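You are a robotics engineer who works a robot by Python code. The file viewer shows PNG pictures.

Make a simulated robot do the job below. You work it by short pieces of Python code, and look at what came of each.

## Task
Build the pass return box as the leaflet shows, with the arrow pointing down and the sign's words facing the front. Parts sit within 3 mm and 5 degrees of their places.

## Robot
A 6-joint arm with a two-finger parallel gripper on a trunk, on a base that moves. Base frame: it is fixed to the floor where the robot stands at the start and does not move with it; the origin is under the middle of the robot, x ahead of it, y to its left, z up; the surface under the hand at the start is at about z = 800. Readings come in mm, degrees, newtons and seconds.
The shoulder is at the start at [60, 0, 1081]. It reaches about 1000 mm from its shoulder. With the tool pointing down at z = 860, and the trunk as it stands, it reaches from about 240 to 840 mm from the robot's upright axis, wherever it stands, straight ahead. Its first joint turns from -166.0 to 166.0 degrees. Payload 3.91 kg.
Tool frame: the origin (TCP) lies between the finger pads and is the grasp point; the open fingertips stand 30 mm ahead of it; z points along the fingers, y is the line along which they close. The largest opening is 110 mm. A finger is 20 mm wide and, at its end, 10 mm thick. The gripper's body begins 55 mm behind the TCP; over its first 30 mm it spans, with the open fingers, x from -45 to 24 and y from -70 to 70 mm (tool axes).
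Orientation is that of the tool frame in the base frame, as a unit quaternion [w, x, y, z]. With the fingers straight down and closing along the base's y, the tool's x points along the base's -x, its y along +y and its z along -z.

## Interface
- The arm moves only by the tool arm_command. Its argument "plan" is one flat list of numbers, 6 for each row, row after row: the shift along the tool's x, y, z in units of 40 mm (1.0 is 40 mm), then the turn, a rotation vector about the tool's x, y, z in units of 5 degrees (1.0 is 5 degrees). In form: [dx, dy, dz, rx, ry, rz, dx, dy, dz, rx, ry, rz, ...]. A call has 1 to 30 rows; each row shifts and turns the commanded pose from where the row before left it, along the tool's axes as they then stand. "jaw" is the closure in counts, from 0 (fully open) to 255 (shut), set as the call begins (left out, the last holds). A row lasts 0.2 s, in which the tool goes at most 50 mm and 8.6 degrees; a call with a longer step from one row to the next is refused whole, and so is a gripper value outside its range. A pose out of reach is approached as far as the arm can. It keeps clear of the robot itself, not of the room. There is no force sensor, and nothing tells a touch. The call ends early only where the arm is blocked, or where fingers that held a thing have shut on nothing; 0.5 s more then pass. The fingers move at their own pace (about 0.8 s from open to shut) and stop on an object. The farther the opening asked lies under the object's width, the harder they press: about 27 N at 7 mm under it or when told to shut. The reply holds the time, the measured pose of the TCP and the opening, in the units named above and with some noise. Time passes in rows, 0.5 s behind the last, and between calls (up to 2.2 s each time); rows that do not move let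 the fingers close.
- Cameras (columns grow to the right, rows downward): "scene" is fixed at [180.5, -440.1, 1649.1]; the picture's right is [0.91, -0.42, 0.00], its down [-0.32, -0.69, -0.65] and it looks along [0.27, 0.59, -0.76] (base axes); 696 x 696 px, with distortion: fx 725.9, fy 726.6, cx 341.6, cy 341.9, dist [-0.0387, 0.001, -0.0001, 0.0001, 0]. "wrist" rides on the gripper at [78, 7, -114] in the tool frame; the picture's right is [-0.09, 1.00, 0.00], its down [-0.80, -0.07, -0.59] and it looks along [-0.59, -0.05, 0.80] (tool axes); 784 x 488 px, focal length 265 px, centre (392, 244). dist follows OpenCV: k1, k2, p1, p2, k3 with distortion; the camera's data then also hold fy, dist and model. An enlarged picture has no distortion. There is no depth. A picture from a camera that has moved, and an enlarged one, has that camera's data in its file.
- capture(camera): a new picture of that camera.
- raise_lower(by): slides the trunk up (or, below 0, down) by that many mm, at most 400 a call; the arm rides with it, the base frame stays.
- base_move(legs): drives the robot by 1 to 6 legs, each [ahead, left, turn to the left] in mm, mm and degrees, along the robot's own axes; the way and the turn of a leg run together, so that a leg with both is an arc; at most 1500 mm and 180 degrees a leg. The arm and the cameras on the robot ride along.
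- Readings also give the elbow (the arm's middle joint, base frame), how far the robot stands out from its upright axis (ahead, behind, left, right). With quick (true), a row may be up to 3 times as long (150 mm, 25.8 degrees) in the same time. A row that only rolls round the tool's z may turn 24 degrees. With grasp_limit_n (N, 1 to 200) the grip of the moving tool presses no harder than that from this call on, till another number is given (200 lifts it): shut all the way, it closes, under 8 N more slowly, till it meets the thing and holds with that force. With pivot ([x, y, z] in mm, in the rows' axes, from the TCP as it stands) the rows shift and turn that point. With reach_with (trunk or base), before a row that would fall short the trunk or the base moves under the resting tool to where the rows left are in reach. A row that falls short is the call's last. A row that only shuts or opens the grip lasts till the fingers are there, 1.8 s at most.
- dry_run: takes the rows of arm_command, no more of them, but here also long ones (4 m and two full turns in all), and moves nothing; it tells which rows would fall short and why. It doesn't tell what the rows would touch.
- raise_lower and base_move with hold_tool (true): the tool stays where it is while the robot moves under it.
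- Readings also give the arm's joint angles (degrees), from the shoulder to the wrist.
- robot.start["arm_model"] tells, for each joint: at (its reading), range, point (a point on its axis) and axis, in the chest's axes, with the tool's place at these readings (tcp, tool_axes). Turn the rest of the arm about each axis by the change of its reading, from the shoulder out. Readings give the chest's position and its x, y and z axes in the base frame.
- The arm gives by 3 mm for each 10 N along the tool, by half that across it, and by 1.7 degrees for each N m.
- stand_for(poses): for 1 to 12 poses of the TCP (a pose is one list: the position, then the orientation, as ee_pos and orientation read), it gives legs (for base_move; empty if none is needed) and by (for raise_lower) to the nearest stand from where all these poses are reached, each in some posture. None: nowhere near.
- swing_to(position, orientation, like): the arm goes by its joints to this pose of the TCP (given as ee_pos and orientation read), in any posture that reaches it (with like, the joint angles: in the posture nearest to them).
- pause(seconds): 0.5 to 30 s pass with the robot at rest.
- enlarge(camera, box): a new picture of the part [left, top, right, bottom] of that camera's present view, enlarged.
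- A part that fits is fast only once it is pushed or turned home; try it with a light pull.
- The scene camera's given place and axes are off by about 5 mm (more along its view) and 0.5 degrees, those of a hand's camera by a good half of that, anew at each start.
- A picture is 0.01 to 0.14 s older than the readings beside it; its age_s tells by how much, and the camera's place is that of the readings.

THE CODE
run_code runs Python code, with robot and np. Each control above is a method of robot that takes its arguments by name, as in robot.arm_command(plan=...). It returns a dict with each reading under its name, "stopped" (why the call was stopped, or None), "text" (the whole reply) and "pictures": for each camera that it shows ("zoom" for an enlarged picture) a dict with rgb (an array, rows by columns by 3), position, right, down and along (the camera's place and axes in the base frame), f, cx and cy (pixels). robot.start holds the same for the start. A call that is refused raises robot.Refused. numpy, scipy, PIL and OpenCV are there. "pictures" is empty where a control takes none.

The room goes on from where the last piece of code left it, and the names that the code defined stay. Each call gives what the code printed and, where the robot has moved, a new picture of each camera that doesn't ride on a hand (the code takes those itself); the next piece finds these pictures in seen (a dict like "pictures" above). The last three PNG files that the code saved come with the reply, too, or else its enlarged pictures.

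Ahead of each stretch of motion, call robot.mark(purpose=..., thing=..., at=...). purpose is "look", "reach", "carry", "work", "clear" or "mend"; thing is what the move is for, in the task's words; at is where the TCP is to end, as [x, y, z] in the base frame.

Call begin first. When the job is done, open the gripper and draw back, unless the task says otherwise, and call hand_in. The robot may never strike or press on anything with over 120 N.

Request:
begin()

```text
The code runs in /workdir/runs/start0.
clock: 0.0
ee_pos: [70.2, 448.4, 1126.2]
orientation: [0.0, 0.001, 1.0, -0.001]
finger_gap: 109.9
joint angles: [-97.0, 22.6, 0.0, 86.5, 0.0, 71.0, 97.1]
elbow: [45.2, 116.9, 1495.6]
trunk travel left (down, up): [-496.0, 44.0]
robot x, y, heading: [-0.5, 0.9, 0.0]
stands out: [280.0, 280.0, 519.0, 280.0]
chest position: [-0.3, 1.6, 1080.2]
chest axes: [[1.0, 0.0, 0.0006], [0.0, 1.0, -0.0013], [-0.0006, 0.0013, 1.0]]
at 0 s; pictures: scene
```

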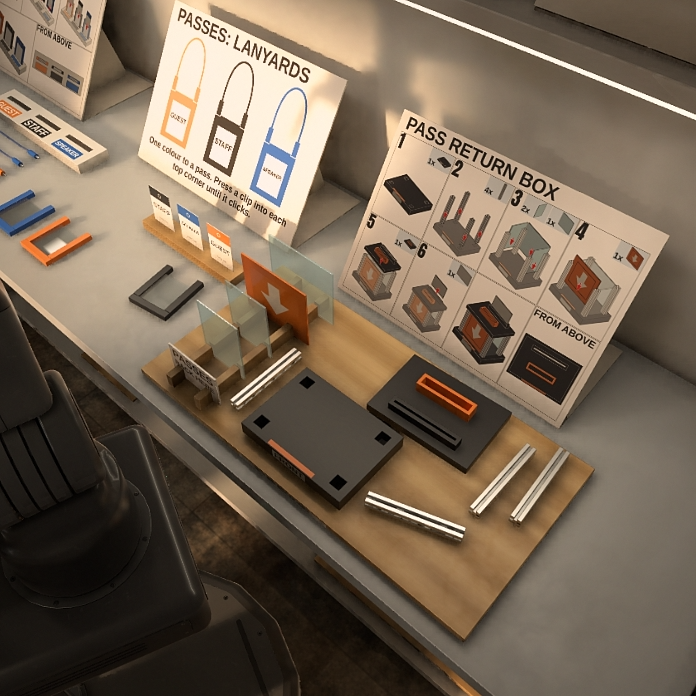

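```python
print(robot.start.keys())
print(robot.start['arm_model'])
print(robot.start['text'])
r=robot.enlarge(camera='scene',box=[335,100,675,440])
r=robot.enlarge(camera='scene',box=[130,220,350,440])
r=robot.enlarge(camera='scene',box=[230,320,600,640])
```

```text
dict_keys(['stopped', 'text', 'clock', 'ee_pos', 'orientation', 'finger_gap', 'joint angles', 'elbow', 'trunk travel left (down, up)', 'robot x, y, heading', 'stands out', 'chest position', 'chest axes', 'pictures', 'arm_model'])
{'at': [-97.05, 22.55, 0.0, 86.46, -0.01, 70.96, 97.05], 'range': [[-164.0, 164.0], [-84.0, 118.0], [0.0, 0.0], [2.0, 152.0], [-164.0, 164.0], [-115.0, 115.0], [-172.0, 172.0]], 'point': [[60.5, -1.2, -179.9], [60.6, -1.5, 0.1], [54.6, 47.5, 119.3], [46.3, 115.8, 416.5], [34.9, 207.9, 331.9], [71.1, 445.6, 252.4], [71.0, 445.8, 182.4]], 'axis': [[-0.0006, 0.0013, -1.0], [-0.9924, -0.1227, 0.0004], [0.0, 0.0, 0.0], [-0.9924, -0.1227, 0.0004], [-0.1162, 0.9387, -0.3245], [-0.9924, -0.1227, 0.0003], [-0.0005, 0.0017, -1.0]], 'slides': [False, False, False, False, False, False, False], 'tcp': [71.0, 446.0, 47.4], 'tool_axes': [[-1.0, 0.0, 0.0005], [0.0, 1.0, 0.0017], [-0.0005, 0.0017, -1.0]]}
clock: 0.0
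ee_pos: [70.2, 448.4, 1126.2]
orientation: [0.0, 0.001, 1.0, -0.001]
finger_gap: 109.9
joint angles: [-97.0, 22.6, 0.0, 86.5, 0.0, 71.0, 97.1]
elbow: [45.2, 116.9, 1495.6]
trunk travel left (down, up): [-496.0, 44.0]
robot x, y, heading: [-0.5, 0.9, 0.0]
stands out: [280.0, 280.0, 519.0, 280.0]
chest position: [-0.3, 1.6, 1080.2]
chest axes: [[1.0, 0.0, 0.0006], [0.0, 1.0, -0.0013], [-0.0006, 0.0013, 1.0]]
at 0 s; pictures: 002_zoom.png, 003_zoom.png, 004_zoom.png
```

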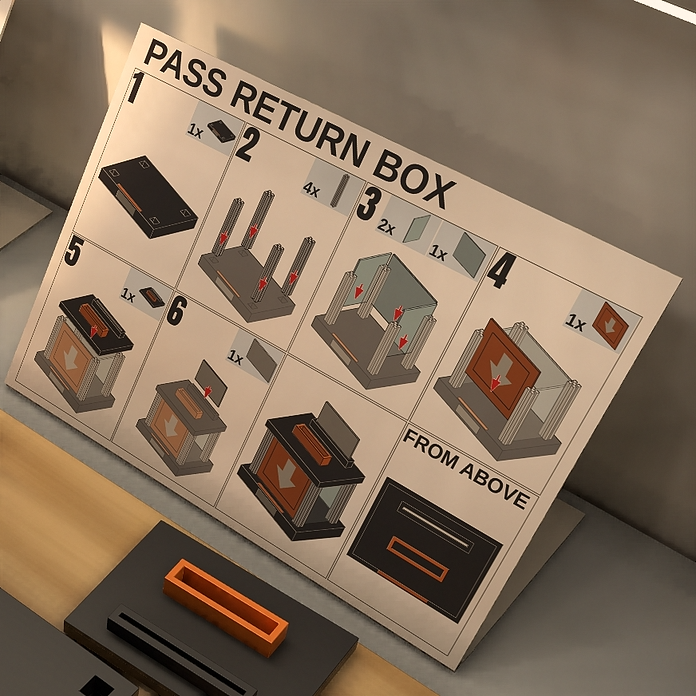

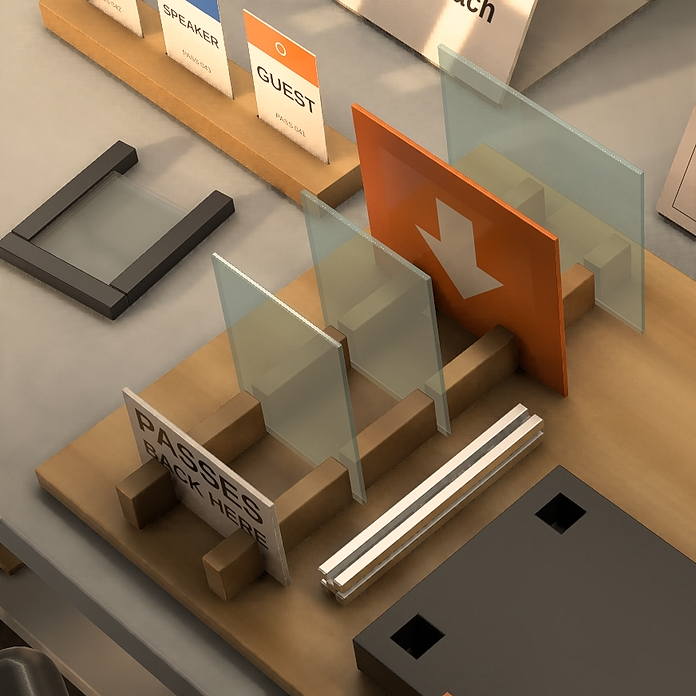

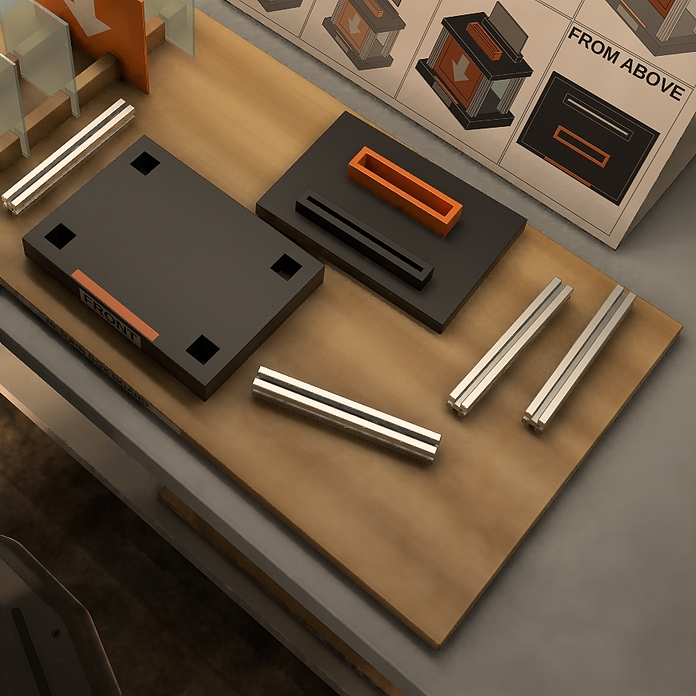

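```python
r=robot.enlarge(camera='scene',box=[375,125,515,265])
r=robot.enlarge(camera='scene',box=[485,185,655,355])
r=robot.enlarge(camera='scene',box=[340,210,480,350])
```

```text
at 0 s; pictures: 005_zoom.png, 006_zoom.png, 007_zoom.png
```

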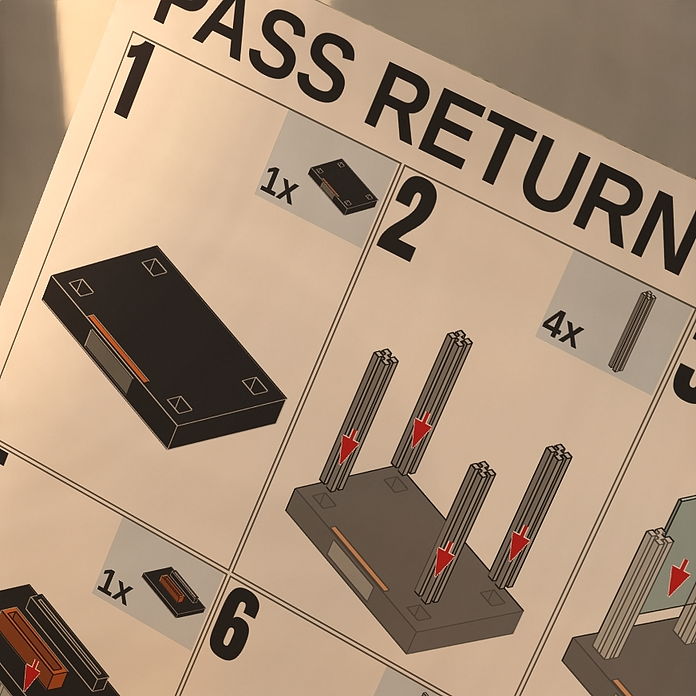

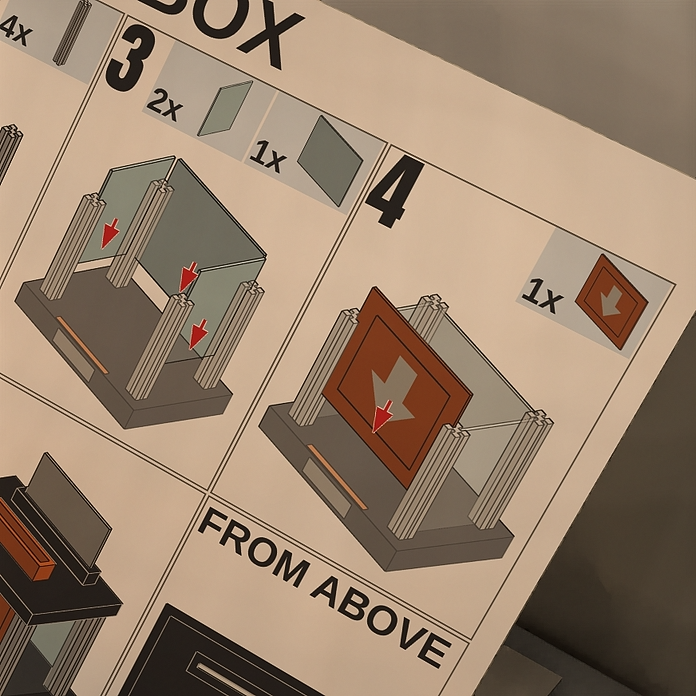

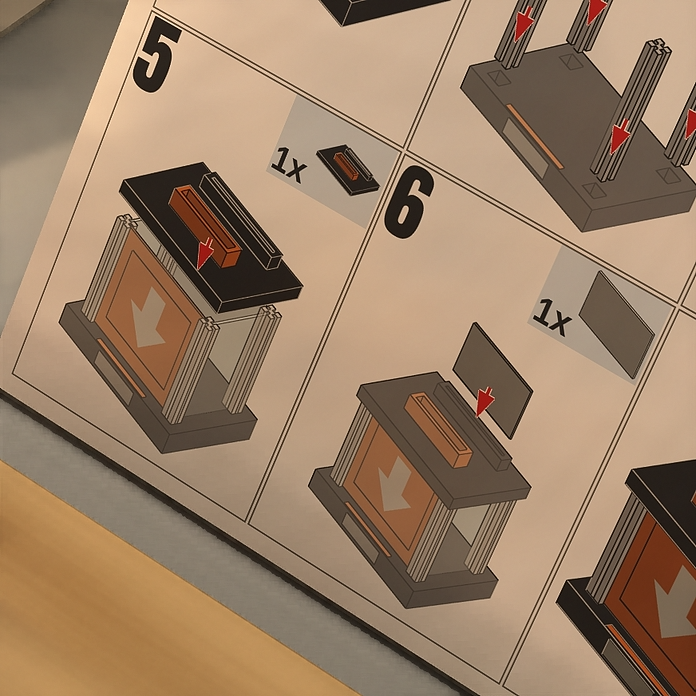

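```python
from PIL import Image
import cv2
def save(p,name): Image.fromarray(p['rgb']).save(name)
r=robot.enlarge(camera='scene',box=[445,280,605,440]);save(r['pictures']['zoom'],'a.png')
print({k:v for k,v in r['pictures']['zoom'].items() if k!='rgb'})
r=robot.capture(camera='wrist');save(r['pictures']['wrist'],'b.png')
print({k:v for k,v in r['pictures']['wrist'].items() if k!='rgb'})
print({k:v for k,v in robot.start['pictures']['scene'].items() if k!='rgb'})
print(r['text'])
```

```text
{'position': array([ 180.5, -440.1, 1649.1]), 'right': array([ 0.9083, -0.4182,  0.    ]), 'down': array([-0.3184, -0.6916, -0.6483]), 'along': array([ 0.2711,  0.5889, -0.7614]), 'f': 3128.9, 'cx': -446.2, 'cy': 269.4, 'age_s': 0.129}
{'position': array([  -9.9,  456.6, 1239.4]), 'right': array([ 0.0875,  0.9961, -0.001 ]), 'down': array([ 0.8003, -0.0698,  0.5956]), 'along': array([ 0.5932, -0.0528, -0.8034]), 'f': 265.2, 'cx': 392.0, 'cy': 244.0, 'age_s': 0.107}
{'position': array([ 180.5, -440.1, 1649.1]), 'right': array([ 0.9083, -0.4182,  0.    ]), 'down': array([-0.3184, -0.6916, -0.6483]), 'along': array([ 0.2711,  0.5889, -0.7614]), 'f': 725.9, 'cx': 341.6, 'cy': 341.9, 'fy': 726.6, 'dist': array([-0.0387,  0.001 , -0.0001,  0.0001,  0.    ]), 'model': 'radial', 'age_s': 0.129}
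taken
at 0 s; pictures: a.png, b.png
```

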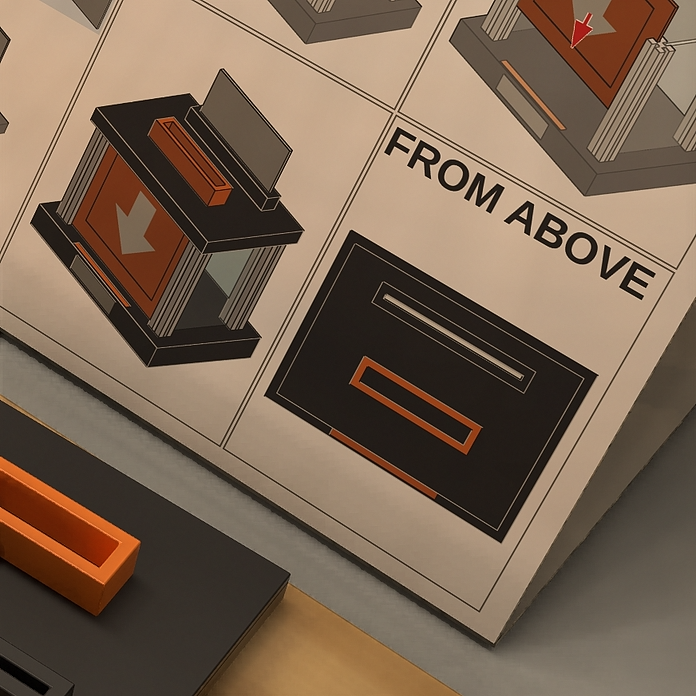

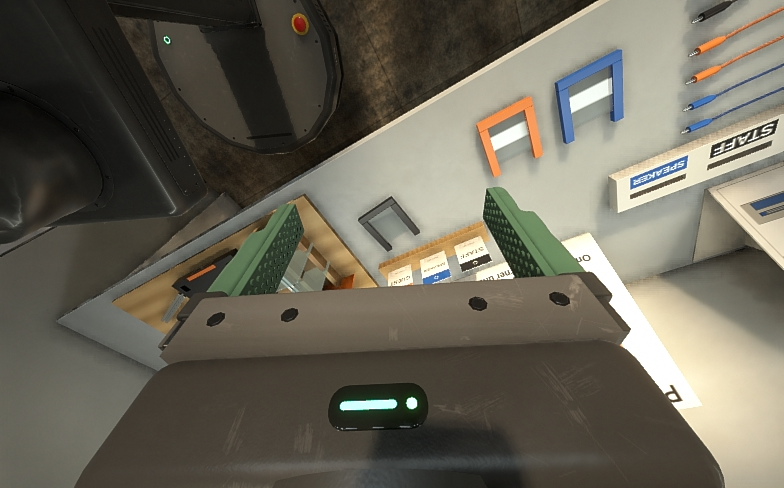

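```python
from scipy.spatial.transform import Rotation as Rot
from scipy.optimize import least_squares
np.set_printoptions(precision=2,suppress=True)
def ray(p,u,v):
    if 'dist' in p and p.get('dist') is not None:
        K=np.array([[p['f'],0,p['cx']],[0,p['fy'],p['cy']],[0,0,1]])
        x,y=cv2.undistortPoints(np.array([[[u,v]]],float),K,np.array(p['dist']))[0,0]
    else:
        x=(u-p['cx'])/p['f'];y=(v-p['cy'])/p['f']
    d=np.array(p['along'])+x*np.array(p['right'])+y*np.array(p['down'])
    return np.array(p['position'],float),d/np.linalg.norm(d)
def bp(p,u,v,z):
    o,d=ray(p,u,v);return o+d*(z-o[2])/d[2]
def proj(p,X):
    X=np.atleast_2d(X)-np.array(p['position'])
    z=X@np.array(p['along']);x=X@np.array(p['right'])/z;y=X@np.array(p['down'])/z
    if p.get('dist') is not None:
        k=p['dist'];r2=x*x+y*y;s=1+k[0]*r2+k[1]*r2*r2
        x,y=x*s+2*k[2]*x*y+k[3]*(r2+2*x*x),y*s+k[2]*(r2+2*y*y)+2*k[3]*x*y
    return np.stack([p['cx']+p['f']*x,p['cy']+p.get('fy',p['f'])*y],-1)
def zoom(cam,box,name=None):
    p=robot.enlarge(camera=cam,box=[int(b) for b in box])['pictures']['zoom']
    if name: save(p,name)
    return p
Zbase=zoom('scene',[235,350,410,525],'a.png')
Zlid=zoom('scene',[360,335,520,495],'b.png')
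Zp=zoom('scene',[460,425,580,545],'c.png')
```

```text
at 0 s; pictures: a.png, b.png, c.png
```

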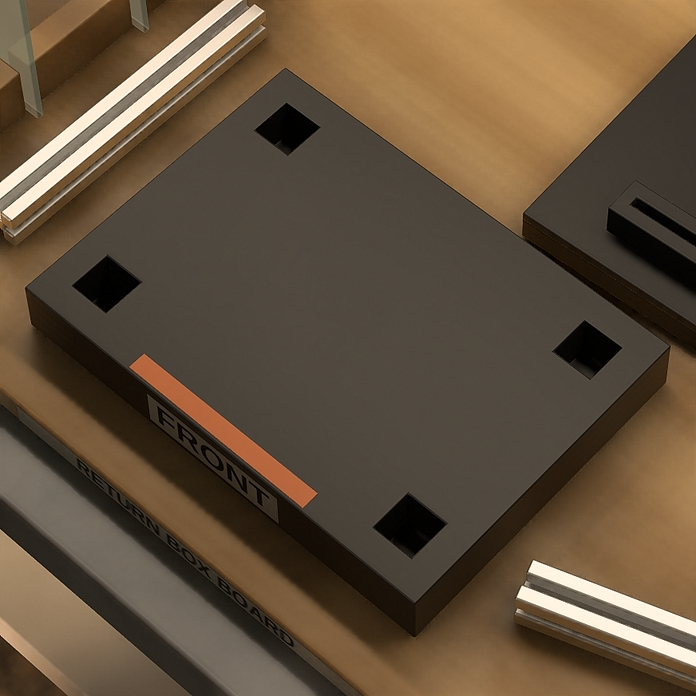

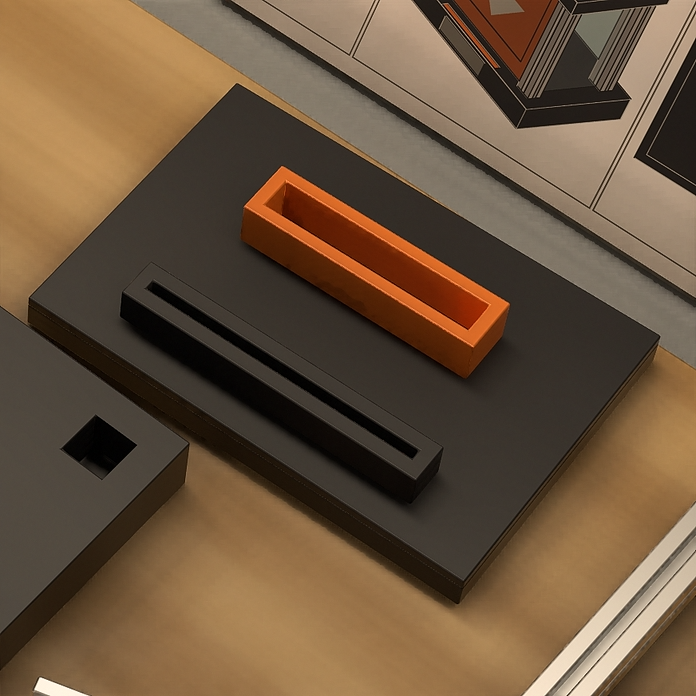

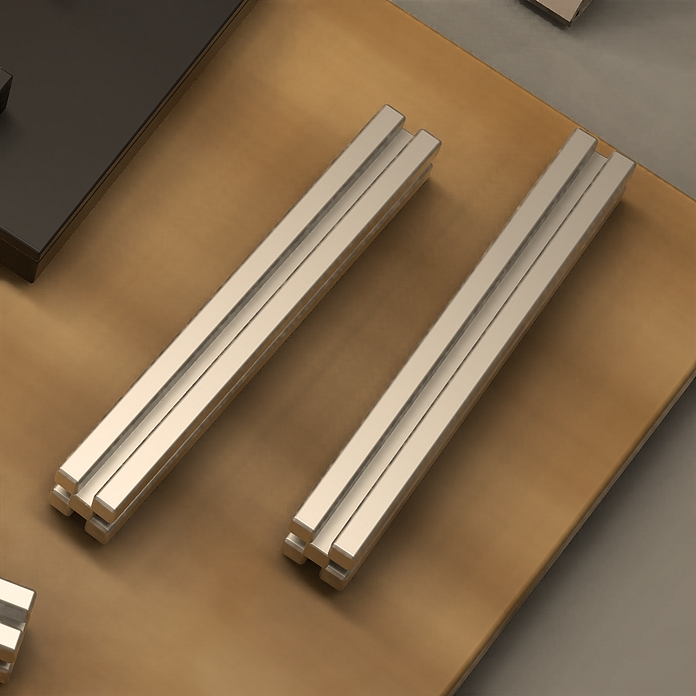

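```python
def height(p,top,bot,zb):
    B=bp(p,*bot,zb);o,d=ray(p,*top)
    t=((B-o)[:2]@d[:2])/(d[:2]@d[:2]);T=o+t*d
    return B,T
print('base',height(Zbase,(415,602),(415,636),812),height(Zbase,(670,346),(666,381),812),height(Zbase,(25,289),(31,323),812))
for z in (836,):
    c=[bp(Zbase,*q,z) for q in [(25,289),(286,68),(670,346),(415,602)]]
    print(np.array(c),[np.linalg.norm(c[i]-c[(i+1)%4]) for i in range(4)])
    for h in [[(72,285),(107,255),(141,283),(106,313)],[(254,130),(287,102),(320,127),(288,155)],[(552,350),(585,320),(622,348),(589,379)],[(373,526),(408,492),(447,524),(412,559)]]:
        c=np.array([bp(Zbase,*q,z) for q in h]);print(c.mean(0),[round(np.linalg.norm(c[i]-c[(i+1)%4]),1) for i in range(4)])
Zp3=zoom('scene',[355,460,475,580],'a.png')
Zp4=zoom('scene',[210,320,330,440],'b.png')
Zb=zoom('scene',[410,540,530,660],'c.png')
```

```text
base (array([358.94, -45.68, 812.  ]), array([358.99, -45.7 , 834.57])) (array([476.23,   5.16, 812.  ]), array([476.19,   5.19, 833.73])) (array([287.74, 117.79, 812.  ]), array([287.86, 117.76, 832.83]))
[[287.45 115.59 836.  ]
 [405.08 166.65 836.  ]
 [475.36   3.94 836.  ]
 [358.68 -46.39 836.  ]] [np.float64(128.24121749496095), np.float64(177.23596967509167), np.float64(127.07946167954952), np.float64(176.95649414211942)]
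[313.28 105.99 836.  ] [np.float64(16.5), np.float64(16.9), np.float64(16.4), np.float64(16.8)]
[394.84 141.31 836.  ] [np.float64(16.9), np.float64(16.4), np.float64(16.5), np.float64(16.6)]
[449.63  14.43 836.  ] [np.float64(16.5), np.float64(16.3), np.float64(16.7), np.float64(16.4)]
[368.51 -21.09 836.  ] [np.float64(16.6), np.float64(17.0), np.float64(16.7), np.float64(17.1)]
at 0 s; pictures: a.png, b.png, c.png
```

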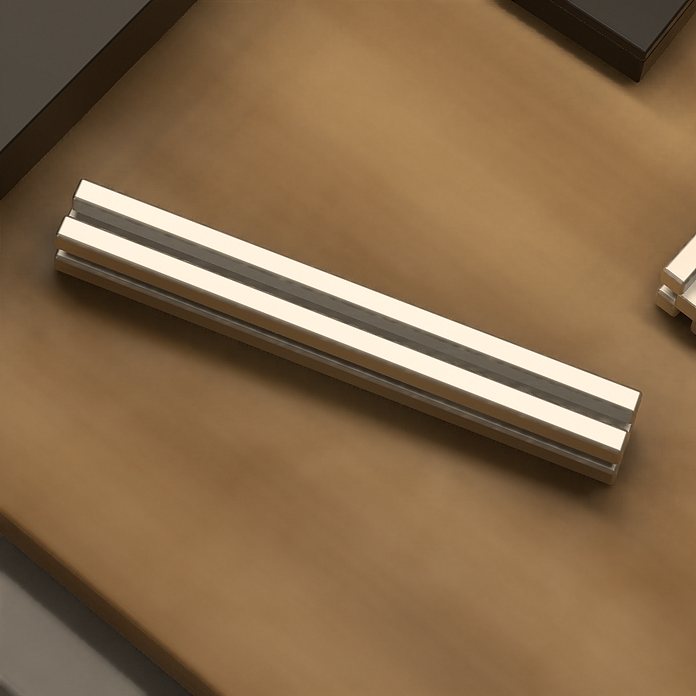

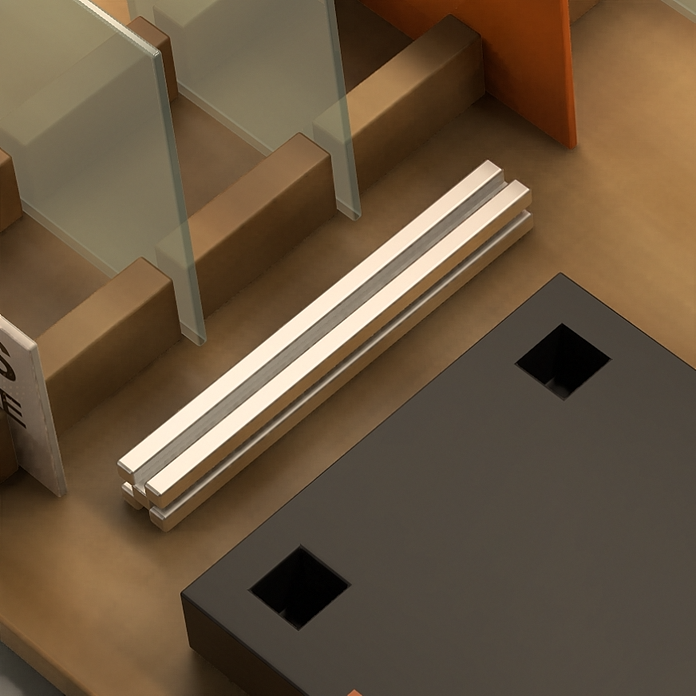

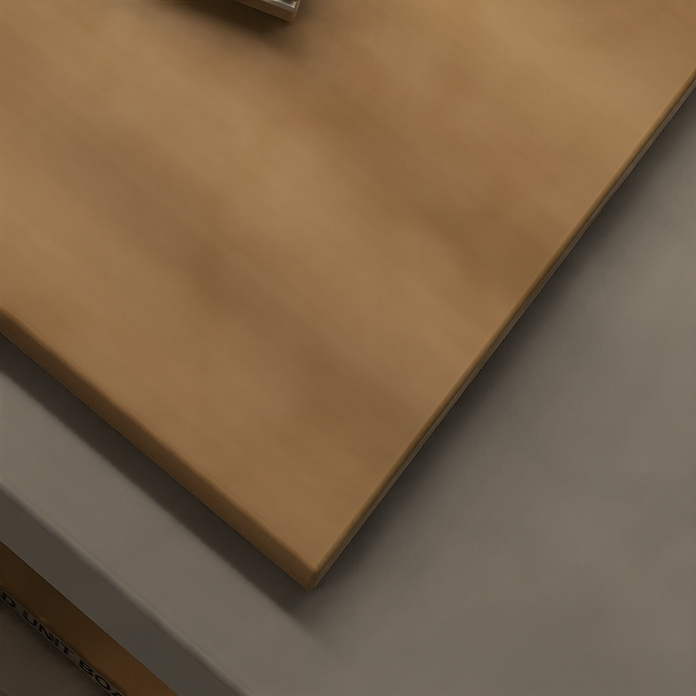

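```python
print('board',height(Zb,(314,572),(312,589),800))
def quad(p,qs,z):
    c=np.array([bp(p,*q,z) for q in qs]);n=len(c)
    print(c[:,:2].round(1).tolist(),'ctr',c.mean(0),'len',[round(float(np.linalg.norm(c[i]-c[(i+1)%n])),1) for i in range(n)],'ang',[round(float(np.degrees(np.arctan2(*(c[(i+1)%n]-c[i])[[1,0]]))),1) for i in range(n)])
    return c
print('posts')
quad(Zp,[(55,470),(386,103),(442,141),(115,512)],826)
quad(Zp,[(290,519),(579,127),(637,162),(353,560)],826)
quad(Zp3,[(80,179),(642,392),(621,452),(56,235)],826)
quad(Zp4,[(117,461),(489,159),(531,187),(160,495)],826)
print(height(Zp4,(160,495),(164,531),810),height(Zp3,(621,452),(612,486),810))
print('lid',height(Zlid,(463,583),(459,604),810),height(Zlid,(28,302),(29,325),810))
quad(Zlid,[(28,302),(237,83),(661,337),(463,583)],823)
print(height(Zlid,(473,348),(468,377),823),height(Zlid,(416,481),(413,503),823))
quad(Zlid,[(243,207),(282,166),(510,304),(473,348)],840)
quad(Zlid,[(122,292),(151,263),(443,448),(416,481)],835)
Zr1=zoom('scene',[155,290,280,415],'a.png')
Zr2=zoom('scene',[220,225,345,350],'b.png')
```

```text
board (array([ 421.39, -250.8 ,  800.  ]), array([ 420.89, -250.16,  809.01]))
posts
[[505.7, -116.1], [624.7, -67.5], [630.6, -81.6], [512.2, -130.2]] ctr [568.28 -98.84 826.  ] len [128.6, 15.2, 127.9, 15.5] ang [22.2, -67.3, -157.7, 115.1]
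[[545.7, -147.4], [661.6, -91.7], [668.1, -105.0], [552.7, -161.2]] ctr [ 607.01 -126.33  826.  ] len [128.6, 14.9, 128.3, 15.4] ang [25.7, -64.0, -154.1, 116.8]
[[400.9, -43.6], [487.2, -139.0], [476.1, -148.8], [390.2, -53.6]] ctr [438.59 -96.25 826.  ] len [128.6, 14.8, 128.2, 14.8] ang [-47.9, -138.3, 132.1, 43.1]
[[287.9, 165.6], [405.5, 216.0], [411.6, 203.0], [294.0, 151.7]] ctr [349.77 184.08 826.  ] len [127.9, 14.5, 128.3, 15.1] ang [23.2, -64.7, -156.5, 113.7]
(array([293.54, 152.74, 810.  ]), array([294.18, 152.61, 824.79])) (array([ 476.08, -149.06,  810.  ]), array([ 475.97, -148.95,  826.29]))
lid (array([532.13, -67.14, 810.  ]), array([531.84, -66.87, 822.17])) (array([458.77,  79.99, 810.  ]), array([458.19,  80.3 , 822.77]))
[[458.1, 80.2], [562.7, 132.4], [635.4, -16.5], [531.5, -67.2]] ctr [546.91  32.2  823.  ] len [116.9, 165.6, 115.6, 164.7] ang [26.5, -64.0, -154.0, 116.5]
(array([571.52,  -3.93, 823.  ]), array([571.12,  -3.57, 838.78])) (array([532.13, -36.75, 823.  ]), array([531.71, -36.39, 835.24]))
[[531.8, 74.1], [551.4, 83.6], [589.8, 5.3], [570.5, -4.2]] ctr [560.9   39.71 840.  ] len [21.7, 87.2, 21.5, 87.4] ang [25.7, -63.8, -153.7, 116.3]
[[482.9, 63.6], [496.5, 69.9], [545.3, -29.5], [531.8, -36.3]] ctr [514.14  16.92 835.  ] len [15.0, 110.7, 15.1, 111.2] ang [24.7, -63.8, -153.4, 116.1]
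at 0 s; pictures: a.png, b.png
```

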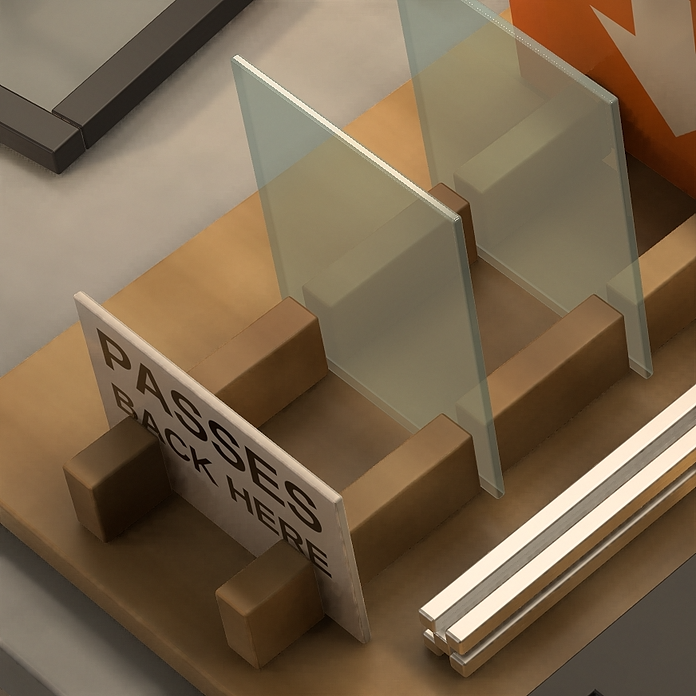

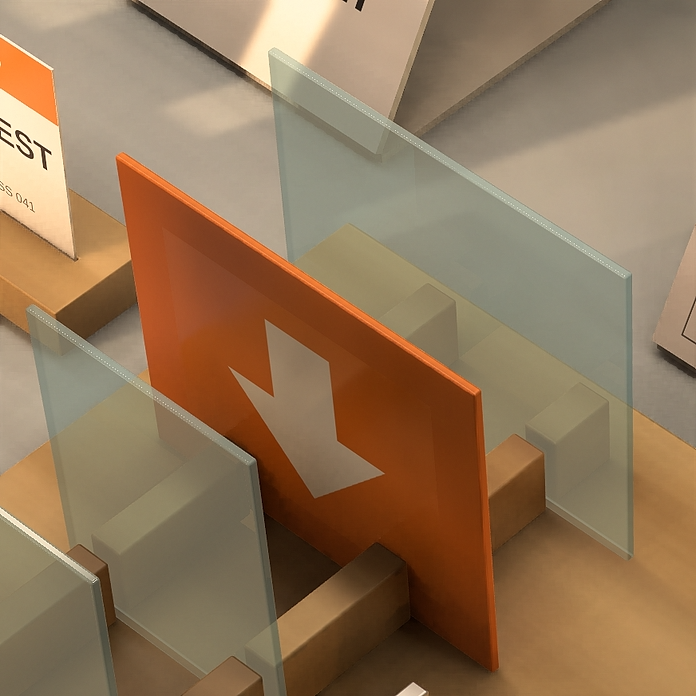

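```python
for nm,p,tr,br,tl in [('sign',Zr1,(336,499),(366,643),(77,294)),('s1',Zr1,(457,218),(501,497),(236,58)),('s2',Zr1,(612,99),(650,377),None),('s2b',Zr2,(254,462),None,(29,308)),('front',Zr2,(478,393),(495,671),(119,155)),('back',Zr2,(629,275),(631,559),(271,50))]:
    if br:
        B,T=height(p,tr,br,810)
    else: T=bp(p,*tr,T[2])
    print(nm,B,T)
    if tl:
        L=bp(p,*tl,T[2]);print('   L',L,'w',np.linalg.norm(L-T),'ang',np.degrees(np.arctan2(*(L-T)[[1,0]])),'ctr',(L+T)/2)
sc=robot.start['pictures']['scene']
print('leaflet',bp(sc,339,288,800),bp(sc,560,426,800),bp(sc,621,351,800))
print('board',[bp(sc,*q,810) for q in [(142,369),(464,638),(594,468),(283,265)]])
print('table edge',[bp(sc,*q,800) for q in [(0,259),(470,696)]])
print('wall',[bp(sc,*q,800) for q in [(696,400),(330,183)]])
print(robot.dry_run.__doc__)
print([m for m in dir(robot) if not m.startswith('_')])
```

```text
sign [274.3  172.81 810.  ] [274.64 172.76 870.15]
   L [235.56 262.81 870.15] w 98.16617196935366 ang 113.46022691671621 ctr [255.1  217.78 870.15]
s1 [321.42 202.62 810.  ] [322.   202.49 920.44]
   L [289.59 276.12 920.44] w 80.45189021970279 ang 113.75647163925123 ctr [305.8  239.31 920.44]
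s2 [371.58 224.19 810.  ] [370.24 224.58 919.45]
s2b [371.58 224.19 810.  ] [370.84 223.71 919.45]
   L [337.72 298.37 919.45] w 81.67275902285975 ang 113.92381444237586 ctr [354.28 261.04 919.45]
front [431.23 222.99 810.  ] [430.72 223.18 918.58]
   L [378.26 344.04 918.58] w 131.75761861002664 ang 113.46661820733462 ctr [404.49 283.61 918.58]
back [481.64 244.71 810.  ] [482.05 244.53 920.03]
   L [429.51 364.81 920.03] w 131.25033954578356 ang 113.59588472421534 ctr [455.78 304.67 920.03]
leaflet [527.46 323.78 800.  ] [696.47 -52.26 800.  ] [863.12  21.42 800.  ]
board [array([189.75, 284.41, 810.  ]), array([ 421.1 , -249.18,  810.  ]), array([ 692.05, -131.26,  810.  ]), array([460.84, 402.86, 810.  ])]
table edge [array([ 27.57, 632.07, 800.  ]), array([ 397.83, -303.81,  800.  ])]
wall [array([903.68, -98.97, 800.  ]), array([627.84, 584.13, 800.  ])]
None
['Refused', 'start']
at 0 s; pictures: none, as the robot has not moved
```

```python
F1=zoom('wrist',[150,180,350,380],'a.png')
F2=zoom('wrist',[450,165,650,365],'b.png')
print({k:v for k,v in F1.items() if k!='rgb'},F1['rgb'].shape)
W0=robot.capture(camera='wrist')
print(W0.keys())
```

```text
{'position': array([  -9.9,  456.6, 1239.4]), 'right': array([ 0.09,  1.  , -0.  ]), 'down': array([ 0.8 , -0.07,  0.6 ]), 'along': array([ 0.59, -0.05, -0.8 ]), 'f': 647.1, 'cx': 738.5, 'cy': 156.2, 'age_s': 0.107} (488, 784, 3)
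dict_keys(['stopped', 'text', 'taken', 'pictures'])
at 0 s; pictures: a.png, b.png
```

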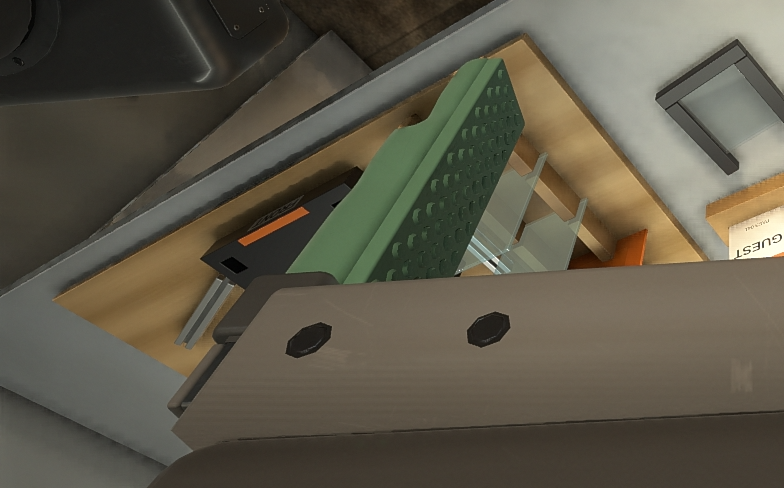

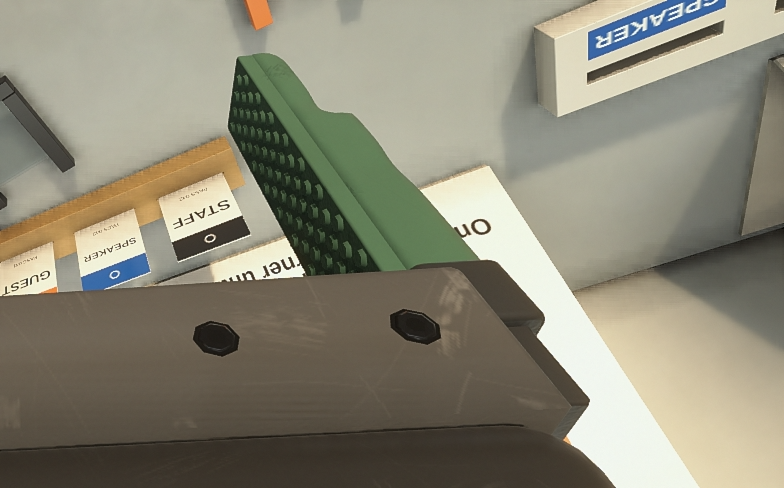

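```python
def q2R(q): return Rot.from_quat([q[1],q[2],q[3],q[0]]).as_matrix()
def R2q(R):
    q=Rot.from_matrix(R).as_quat();return [float(q[3]),float(q[0]),float(q[1]),float(q[2])]
S=robot.start
P0=np.array(S['ee_pos']);R0=q2R(S['orientation'])
def toolpt(p,u,v,ax,val,P=P0,R=R0):
    o,d=ray(p,u,v);o=R.T@(o-P);d=R.T@d
    return o+d*(val-o[ax])/d[ax]
print([toolpt(F1,*q,1,-55) for q in [(502,59),(524,124),(455,272),(367,280)]])
print([toolpt(F2,*q,1,55) for q in [(239,56),(228,127),(307,274),(380,270)]])
print([toolpt(F2,*q,0,10) for q in [(239,56),(275,55),(320,110),(352,114),(390,165),(478,260),(495,262),(543,318)]])
print([toolpt(F2,*q,0,20) for q in [(452,268),(572,405),(588,402)]])
AM=S['arm_model']
JI=[0,1,3,4,5,6]
def fk(q,chest=np.array([-0.3,1.6,1080.2]),Rc=np.eye(3),full=False):
    R=np.eye(3);t=np.zeros(3);pts=[]
    for k,i in enumerate(JI):
        ax=np.array(AM['axis'][i]);pt=np.array(AM['point'][i])
        pts.append(chest+Rc@(R@pt+t))
        Ri=Rot.from_rotvec(ax/np.linalg.norm(ax)*np.radians(q[k]-AM['at'][i])).as_matrix()
        t=R@(pt-Ri@pt)+t;R=R@Ri
    P=chest+Rc@(R@np.array(AM['tcp'])+t);Rt=Rc@R@np.array(AM['tool_axes']).T
    return (P,Rt,np.array(pts)) if full else (P,Rt)
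lo=np.array([AM['range'][i][0] for i in JI]);hi=np.array([AM['range'][i][1] for i in JI])
def ik(P,R,q0,chest=np.array([-0.3,1.6,1080.2]),Rc=np.eye(3)):
    def f(q):
        p,r=fk(q,chest,Rc);return np.r_[p-P,200*Rot.from_matrix(r@R.T).as_rotvec()]
    s=least_squares(f,np.clip(q0,lo+.1,hi-.1),bounds=(lo,hi));return s.x,np.linalg.norm(s.fun)
def Rz(d): return Rot.from_euler('z',d,degrees=True).as_matrix()
def Ry(d): return Rot.from_euler('y',d,degrees=True).as_matrix()
def Rx(d): return Rot.from_euler('x',d,degrees=True).as_matrix()
RD=np.diag([-1.,1,-1])
def ori(yaw,tilt): # tilt>0: fingers point outward along yaw
    return Rz(yaw)@Ry(-tilt)@RD
def uv(y): return np.array([np.cos(np.radians(y)),np.sin(np.radians(y)),0])
A=uv(23.5);L=uv(113.5);Z=np.array([0,0,1.])
def T(a,l,z): return a*A+l*L+z*Z
def al(P): return np.array([P@A,P@L,P[2]])
posts={1:(np.array([568.3,-98.8,817.5]),22.25),2:(np.array([607,-126.3,817.5]),25.8),3:(np.array([438.6,-96.25,817.5]),-47.9),4:(np.array([349.8,184.1,817.5]),23.4)}
holes={'FL':np.array([313.9,108.7,832]),'RL':np.array([395.9,144.2,832]),'RR':np.array([451,16.7,832]),'FR':np.array([369.4,-19,832])}
for ch in [np.array([0,0,1080.]),np.array([-100,0,1080.]),np.array([-150,-30,1080.])]:
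  print(ch)
  for th in (35,45):
    for k,(c,y) in posts.items():
        R=ori(y,th);P=c-35*uv(y)-R[:,2]*28
        print(th,k,*ik(P,R,[0,20,90,0,50,0],ch))
    for k,h in holes.items():
        R=ori(23.5,th-90);P=h+Z*90-R[:,2]*28
        print(th,k,*ik(P,R,[0,20,90,0,50,0],ch))
```

```text
[array([ 11.37, -55.  ,  25.78]), array([ -7.42, -55.  ,  25.72]), array([ -7.9 , -55.  , -25.41]), array([ 11.16, -55.  , -44.97])]
[array([13.6 , 55.  , 22.66]), array([-5.56, 55.  , 23.52]), array([ -5.56,  55.  , -28.14]), array([ 12.71,  55.  , -46.38])]
[array([10.  , 57.55, 30.01]), array([10.  , 65.66, 29.04]), array([10.  , 65.97,  2.59]), array([10.  , 71.31,  0.15]), array([ 10.  ,  70.32, -17.92]), array([ 10.  ,  71.28, -42.89]), array([ 10.  ,  73.33, -43.51]), array([ 10.  ,  73.09, -54.36])]
[array([ 20.  ,  58.46, -54.03]), array([ 20.  ,  59.36, -73.98]), array([ 20.  ,  61.06, -73.73])]
[   0.    0. 1080.]
35 1 [  23.57   52.91   98.14   83.63   24.4  -123.17] 3.9309509910609706e-13
35 2 [  23.67   55.14   89.7    69.09   27.76 -110.44] 4.3089110485540754e-13
35 3 [-10.45  52.21 117.    73.72 -30.66 -18.24] 4.3024611663612777e-13
35 4 [-60.35  62.03 136.03  26.64 -50.45  13.89] 2.562008851902759e-13
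35 FL [-31.46  51.78  93.89   6.47  89.07   4.55] 1.90762553518424e-13
35 RL [-30.18  58.    77.06   5.49  99.71   4.83] 3.038077310613885e-13
35 RR [-15.95  59.58  75.45  -6.32  99.67  -5.35] 2.0584415623772697e-11
35 FR [-14.51  53.32  92.45  -7.4   88.89  -4.98] 2.4140233644828726e-13
45 1 [  30.37   56.6   100.63  102.35   35.07 -147.81] 6.124390730110993e-13
45 2 [  29.76   57.92   91.26   88.23   35.65 -133.72] 5.876443106307887e-13
45 3 [-17.81  58.49 118.53  68.51 -43.92  -3.94] 1.6818277662644427e-13
45 4 [-66.91  74.58 137.52  31.05 -70.94  22.7 ] 1.8235081052623646e-13
45 FL [-31.95  46.16  98.72   6.    79.86   4.99] 3.533113575166273e-12
45 RL [-30.52  52.61  82.43   4.89  89.73   5.01] 6.322660582048369e-12
45 RR [-15.6   54.24  80.63  -5.64  89.85  -5.54] 2.160196920953274e-13
45 FR [-14.02  47.84  97.02  -6.86  79.8   -5.46] 1.8520878578126508e-13
[-100.    0. 1080.]
35 1 [ 16.25  57.08  83.47  64.08  23.33 -95.23] 4.244867935263206e-12
35 2 [ 17.74  60.41  74.53  54.09  29.13 -88.28] 3.7046349569665155e-13
35 3 [ -3.8   52.39 101.39  95.34 -26.95 -49.98] 2.4997347624620326e-13
35 4 [-40.5   54.84 124.87  17.33 -34.73  -0.28] 2.1039647136758298e-13
35 FL [-26.09  58.37  76.82   2.1   99.77   1.91] 4.072538606962348e-13
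35 RL [-25.72  66.47  56.93   1.9  111.56   2.04] 3.790572308045408e-13
35 RR [-13.56  69.17  52.63  -8.87 112.54  -9.1 ] 1.8450015787431086e-12
35 FR [-12.01  60.77  73.09  -9.6  100.43  -8.34] 1.442942974892347e-10
45 1 [  22.35   59.19   85.65   90.6    29.72 -125.62] 1.423906866101857e-13
45 2 [  22.77   61.96   76.11   76.84   32.94 -113.17] 2.3983901259312547e-13
45 3 [-10.61  56.43 103.32  80.36 -37.78 -28.83] 2.768909566105169e-13
45 4 [-42.88  62.55 128.34  16.72 -55.36   4.3 ] 1.0650685803917272e-12
45 FL [-26.22  52.98  82.17   1.86  89.81   1.98] 4.775632277597795e-12
45 RL [-25.82  60.96  63.33   1.6  100.68   1.99] 2.302435192164493e-13
45 RR [-13.18  63.58  59.03  -7.5  101.8   -8.83] 1.6147402250515932e-13
45 FR [-11.5   55.46  78.24  -8.52  90.64  -8.59] 2.0700776505588398e-13
[-150.  -30. 1080.]
35 1 [ 10.6   59.48  77.09  55.58  22.08 -81.43] 2.9875187029320306e-13
35 2 [ 12.77  63.12  67.86  47.77  28.8  -77.19] 1.6791029634482126e-13
35 3 [  -5.29   56.68  111.15 -109.61   29.25  159.75] 2.076692575980273e-13
35 4 [-38.45  53.56 115.03  21.51 -24.15  -7.4 ] 2.8602365589758427e-13
35 FL [-26.55  63.3   64.43   2.56 107.21   2.57] 8.600731831615456e-13
35 RL [-26.33  70.71  45.53   1.9  115.     2.63] 14.900492306194087
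35 RR [-15.24  73.    42.12  -8.79 115.    -8.99] 17.629038620531148
35 FR [-13.73  65.7   60.77  -8.45 107.93  -8.2 ] 4.863560193007112e-13
45 1 [ 12.39  63.3   95.8  -53.98 -29.75  23.97] 1.8457455439191197e-13
45 2 [  17.34   64.12   69.68   72.44   30.42 -103.42] 4.582517823131071e-13
45 3 [-11.7   57.37  94.58  91.49 -37.67 -41.62] 2.2463867660505268e-13
45 4 [-40.38  59.1  119.41  17.5  -43.59  -0.74] 2.9136922222179406e-13
45 FL [-26.69  57.88  70.37   2.21  96.69   2.57] 2.276478124600284e-13
45 RL [-26.26  67.27  48.85   2.   108.83   2.65] 3.833040565089706e-13
45 RR [-14.65  70.04  44.24  -6.73 110.23  -8.56] 1.4876080945889436e-13
45 FR [-13.34  60.28  66.62  -7.29  97.57  -8.14] 1.0889063803261842e-13
at 0 s; pictures: none, as the robot has not moved
```

```python
import time
from scipy.ndimage import map_coordinates,gaussian_filter,gaussian_filter1d
from scipy.spatial.transform import Slerp
def mosaic(cam,box,s=None):
    l,t,r,b=[int(round(x)) for x in box]
    if cam=='wrist':
        tw,th={4:(196,122),6:(130,81),2:(392,244)}[s or 4];W,H=784,488
    else:
        tw=th={6:116,4:174,3:232}[s or 6];W=H=696
    l=max(l,0);t=max(t,0);r=min(r,W);b=min(b,H)
    def st(a,b_,w,M):
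        if b_-a<=w: return [int(np.clip((a+b_-w)//2,0,M-w))]
        n=int(np.ceil((b_-a-w)/(w-6)))+1
        return [int(round(x)) for x in np.linspace(a,b_-w,n)]
    tiles=[robot.enlarge(camera=cam,box=[x,y,x+tw,y+th])['pictures']['zoom'] for y in st(t,b,th,H) for x in st(l,r,tw,W)]
    f=float(np.mean([p['f'] for p in tiles]))
    x0=min(-p['cx']/p['f'] for p in tiles);x1=max((W-p['cx'])/p['f'] for p in tiles)
    y0=min(-p['cy']/p['f'] for p in tiles);y1=max((H-p['cy'])/p['f'] for p in tiles)
    w,h=int(round((x1-x0)*f)),int(round((y1-y0)*f));cx,cy=-x0*f-.5,-y0*f-.5
    acc=np.zeros((h,w,3),np.float32);ws=np.zeros((h,w),np.float32)
    wt=np.minimum.outer(np.minimum(np.arange(H),np.arange(H)[::-1]),np.minimum(np.arange(W),np.arange(W)[::-1])).astype(np.float32)+.01
    for p in tiles:
        k=f/p['f'];M=np.array([[k,0,cx-k*(p['cx']-.5)],[0,k,cy-k*(p['cy']-.5)]])
        ww=cv2.warpAffine(wt,M,(w,h));acc+=cv2.warpAffine(p['rgb'].astype(np.float32),M,(w,h),flags=cv2.INTER_CUBIC,borderMode=cv2.BORDER_REPLICATE)*ww[...,None];ws+=ww
    o={k:np.mean([p[k] for p in tiles],0) for k in ('position','right','down','along')}
    o.update(rgb=np.clip(acc/np.maximum(ws,1e-6)[...,None],0,255).astype(np.uint8),f=f,cx=cx,cy=cy,cam=cam,P=ST['Pm'].copy(),R=ST['Rm'].copy(),Pc=ST['P'].copy(),Rc=ST['R'].copy(),gap=ST['gap'])
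    return o
ST=dict(P=P0.copy(),R=R0.copy(),Pm=P0.copy(),Rm=R0.copy(),gap=109.9,q=np.array(S['joint angles'])[JI])
def path(wps,v=42,w=7.5,blend=2.0,ease=True):
    # wps: list of (P,R); corners rounded; returns poses per row
    Ps=[ST['P']]+[np.array(p,float) for p,_ in wps];Rs=[ST['R']]+[r for _,r in wps]
    d=[max(np.linalg.norm(Ps[i+1]-Ps[i])/v,np.degrees(Rot.from_matrix(Rs[i].T@Rs[i+1]).magnitude())/w,1e-4) for i in range(len(wps))]
    s=np.r_[0,np.cumsum(d)];sl=Slerp(s,Rot.from_matrix(np.array(Rs)));Ps=np.array(Ps)
    def lin(t): t=np.clip(t,0,s[-1]);return np.array([np.interp(t,s,Ps[:,k]) for k in range(3)]),sl(t)
    def at(t):
        for i in range(1,len(s)-1):
            b=min(blend,d[i-1]/2,d[i]/2)
            if b>0 and abs(t-s[i])<b:
                u=(t-s[i]+b)/(2*b);p1,r1=lin(s[i]-b+u*b);p2,r2=lin(s[i]+u*b)
                return p1*(1-u)+p2*u,(r1*Rot.from_rotvec((r1.inv()*r2).as_rotvec()*u)).as_matrix()
        p,r=lin(t);return p,r.as_matrix()
    n=max(1,int(np.ceil(s[-1]-1e-6)))
    wts=np.ones(n)
    if ease and s[-1]>1: wts=np.r_[.5,np.ones(max(1,int(np.ceil(s[-1]-1.35)))),.6,.25]
    return [at(t) for t in np.cumsum(wts)/wts.sum()*s[-1]]
def rows(poses,P=None,R=None):
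    P=ST['P'] if P is None else P;R=ST['R'] if R is None else R;out=[]
    for p,r in poses:
        out+=list(R.T@(p-P)/40)+list(np.degrees(Rot.from_matrix(R.T@r).as_rotvec())/5);P,R=p,r
    return [float(x) for x in out]
LOG=[]
def upd(r,quiet=False):
    ST['Pm']=np.array(r['ee_pos']);ST['Rm']=q2R(r['orientation']);ST['gap']=r['finger_gap'];ST['q']=np.array(r['joint angles'])[JI];ST['r']=r
    LOG.append({k:(v.copy() if hasattr(v,'copy') else v) for k,v in ST.items() if k!='r'})
    if not quiet: print('t',r['clock'],'stop',r['stopped'],'alz',al(ST['Pm']),'err',al(ST['Pm']-ST['P']),'rot',al(np.degrees(Rot.from_matrix(ST['Rm']@ST['R'].T).as_rotvec())),'gap',r['finger_gap'],'q',ST['q'],'chest',r['chest position'])
def run(poses,**kw):
    for i in range(0,len(poses),30):
        ch=poses[i:i+30]
        r=robot.arm_command(plan=rows(ch),**kw)
        ST['P'],ST['R']=ch[-1][0].copy(),ch[-1][1].copy();upd(r)
        if r['stopped']:
            print(r['text']);ST['P'],ST['R']=ST['Pm'].copy(),ST['Rm'].copy();break
    return r
def jaw(mm): return int(round(255*(1-mm/110)))
def mark(p,t,at): robot.mark(purpose=p,thing=t,at=[float(x) for x in at])
def check(poses,every=3):
    q=ST['q']
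    for i,(p,r) in enumerate(poses):
        q2,e=ik(p,r,q)
        if i%every==0 or i==len(poses)-1 or e>.1: print(i,al(p),q2,'dq',round(np.abs(q2-q).max(),1),'e',round(e,1))
        q=q2
t0=time.time();MS0=mosaic('scene',[135,225,600,560]);print(time.time()-t0,MS0['rgb'].shape)
def show(p,name,box=None,k=None,g=1.0,img=None):
    im=p['rgb'] if img is None else img
    if box is not None:
        box=[int(b) for b in box];im=im[max(box[1],0):box[3],max(box[0],0):box[2]]
    k=k or min(1200/im.shape[1],1000/im.shape[0])
    im=cv2.resize(im,None,fx=k,fy=k,interpolation=cv2.INTER_AREA if k<1 else cv2.INTER_CUBIC)
    if g!=1: im=(255*(im/255.)**g).astype(np.uint8)
    Image.fromarray(im).save(name);return k
print(show(MS0,'a.png'))
```

```text
11.48723816871643 (2013, 2793, 3)
0.4296455424274973
at 0 s; pictures: a.png
```

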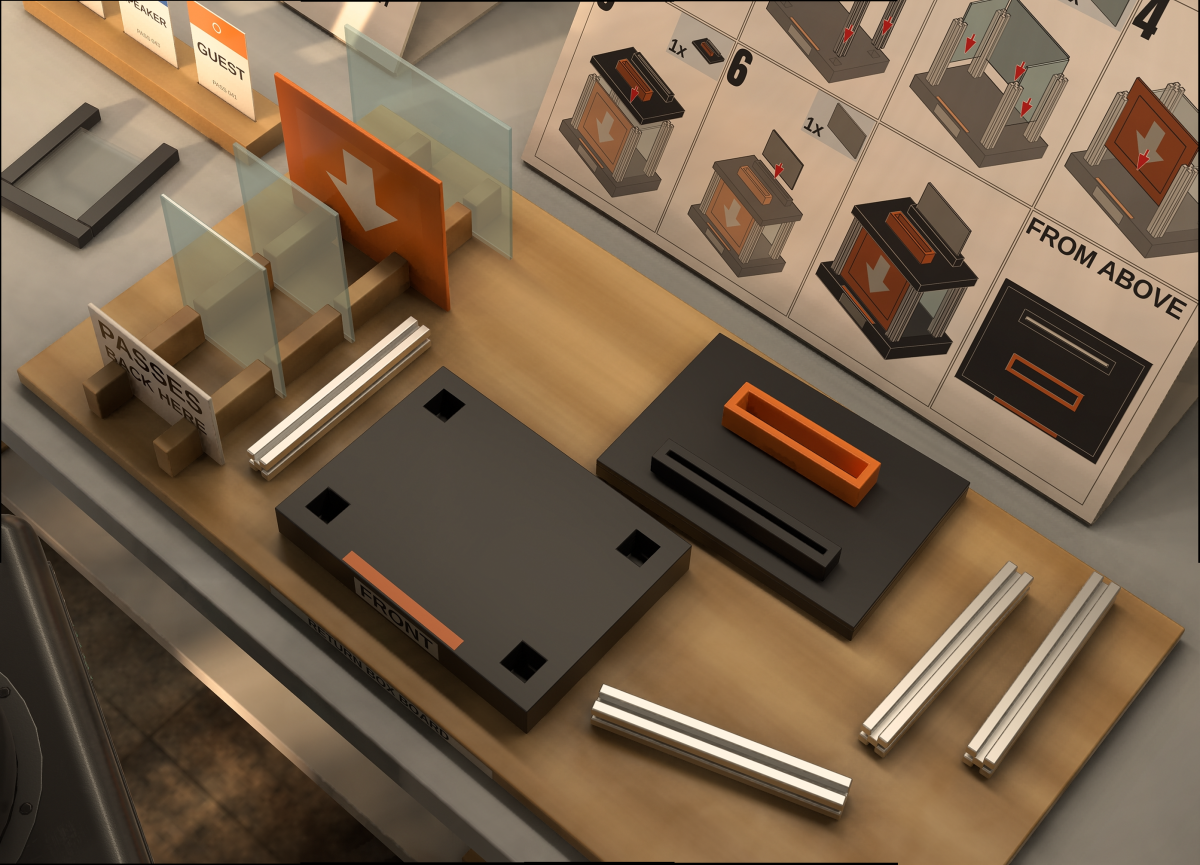

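```python
MW0=mosaic('wrist',[100,60,680,360])
c3,y3=posts[3]
Rg=ori(y3+180,40);G3=c3+uv(y3)*38
Pg=G3+Z*1-Rg[:,2]*30
W1=(T(330,90,1030),ori(35,-8));W2=(T(385,-160,950),ori(100,10));W3=(Pg+Z*45,Rg)
ps=path([W1,W2,W3,(Pg,Rg)]);check(ps)
print(robot.dry_run(plan=rows(ps))['text'])
Ri=ori(23.5,-50);Pi=holes['FR']+Z*115-Ri[:,2]*30
ps=path([W1,W2,W3,(Pg,Rg),(Pg+Z*70,Rg),(Pi+Z*30,Ri),(Pi,Ri)]);check(ps)
```

```text
0 [ 248.66  364.69 1120.12] [-95.46  21.54  89.07   0.51  69.69  93.18] dq 3.9 e 0.0
3 [ 281.57  253.55 1083.66] [-83.06  16.03 102.55   3.32  63.48  66.12] dq 9.6 e 0.0
6 [ 314.22  142.93 1047.38] [-66.06  15.29 111.05   4.16  59.13  34.91] dq 10.7 e 0.0
9 [ 339.24   47.61 1016.44] [-49.27  17.13 116.27   2.14  51.6    1.69] dq 11.4 e 0.0
12 [357.15 -33.43 990.5 ] [-32.3   20.23 118.29   3.83  42.32 -37.63] dq 14.0 e 0.0
15 [ 374.81 -114.17  964.63] [-14.4   26.77 114.02  11.14  39.3  -82.26] dq 15.0 e 0.0
18 [ 383.91 -193.79  936.21] [   2.65   36.77  103.04   20.09   49.07 -123.55] dq 12.3 e 0.0
21 [ 382.95 -272.09  904.78] [  14.67   50.5    86.25   20.7    69.72 -148.93] dq 7.3 e 0.0
24 [ 382.11 -317.45  851.61] [  18.77   62.94   73.98   18.49   79.79 -160.24] dq 2.7 e 0.0
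25 [ 382.11 -317.45  841.48] [  18.77   64.08   73.69   18.54   78.98 -160.51] dq 1.1 e 0.0
every row is in reach
0 [ 248.74  364.44 1120.04] [-95.44  21.52  89.1    0.52  69.67  93.12] dq 4.0 e 0.0
3 [ 282.11  251.75 1083.07] [-82.82  15.98 102.73   3.36  63.4   65.65] dq 9.7 e 0.0
6 [ 315.13  139.74 1046.33] [-65.52  15.33 111.24   4.13  58.98  33.94] dq 10.9 e 0.0
9 [ 340.09   43.92 1015.26] [-48.57  17.21 116.46   2.08  51.16   0.12] dq 11.7 e 0.0
12 [358.18 -38.1  989.01] [-31.25  20.53 118.22   4.13  41.92 -40.12] dq 14.3 e 0.0
15 [ 375.93 -119.94  962.73] [-13.14  27.35 113.46  11.82  39.48 -85.5 ] dq 15.2 e 0.0
18 [ 384.05 -200.52  933.58] [   3.95   37.84  101.8    20.52   50.58 -126.36] dq 11.9 e 0.0
21 [ 382.8  -279.88  901.64] [  15.49   51.95   84.36   20.38   71.92 -150.83] dq 7.4 e 0.0
24 [ 382.11 -317.45  861.49] [  18.76   61.83   74.22   18.44   80.61 -159.96] dq 0.1 e 0.0
27 [ 379.34 -302.27  919.91] [  16.24   52.18   80.37   16.01   78.65 -144.89] dq 7.8 e 0.0
30 [ 374.65 -276.67  934.12] [  10.63   46.24   88.09   10.06   70.59 -119.24] dq 8.9 e 0.0
33 [ 369.97 -251.07  948.34] [  3.88  42.35  93.54   2.36  67.59 -90.9 ] dq 9.6 e 0.0
36 [ 365.28 -225.47  962.55] [ -2.91  40.78  96.29  -4.46  70.43 -62.68] dq 9.2 e 0.0
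39 [ 360.6  -199.87  976.77] [ -8.73  41.29  96.45  -8.05  77.89 -37.08] dq 8.2 e 0.0
42 [ 355.92 -174.27  990.98] [-12.99  43.19  94.83  -8.04  87.71 -14.25] dq 7.4 e 0.0
45 [ 354.17 -164.72  966.28] [-14.12  47.53  94.36  -7.23  87.73  -5.71] dq 1.3 e 0.0
at 0 s; pictures: scene, 045_zoom.png, 046_zoom.png, 047_zoom.png
```

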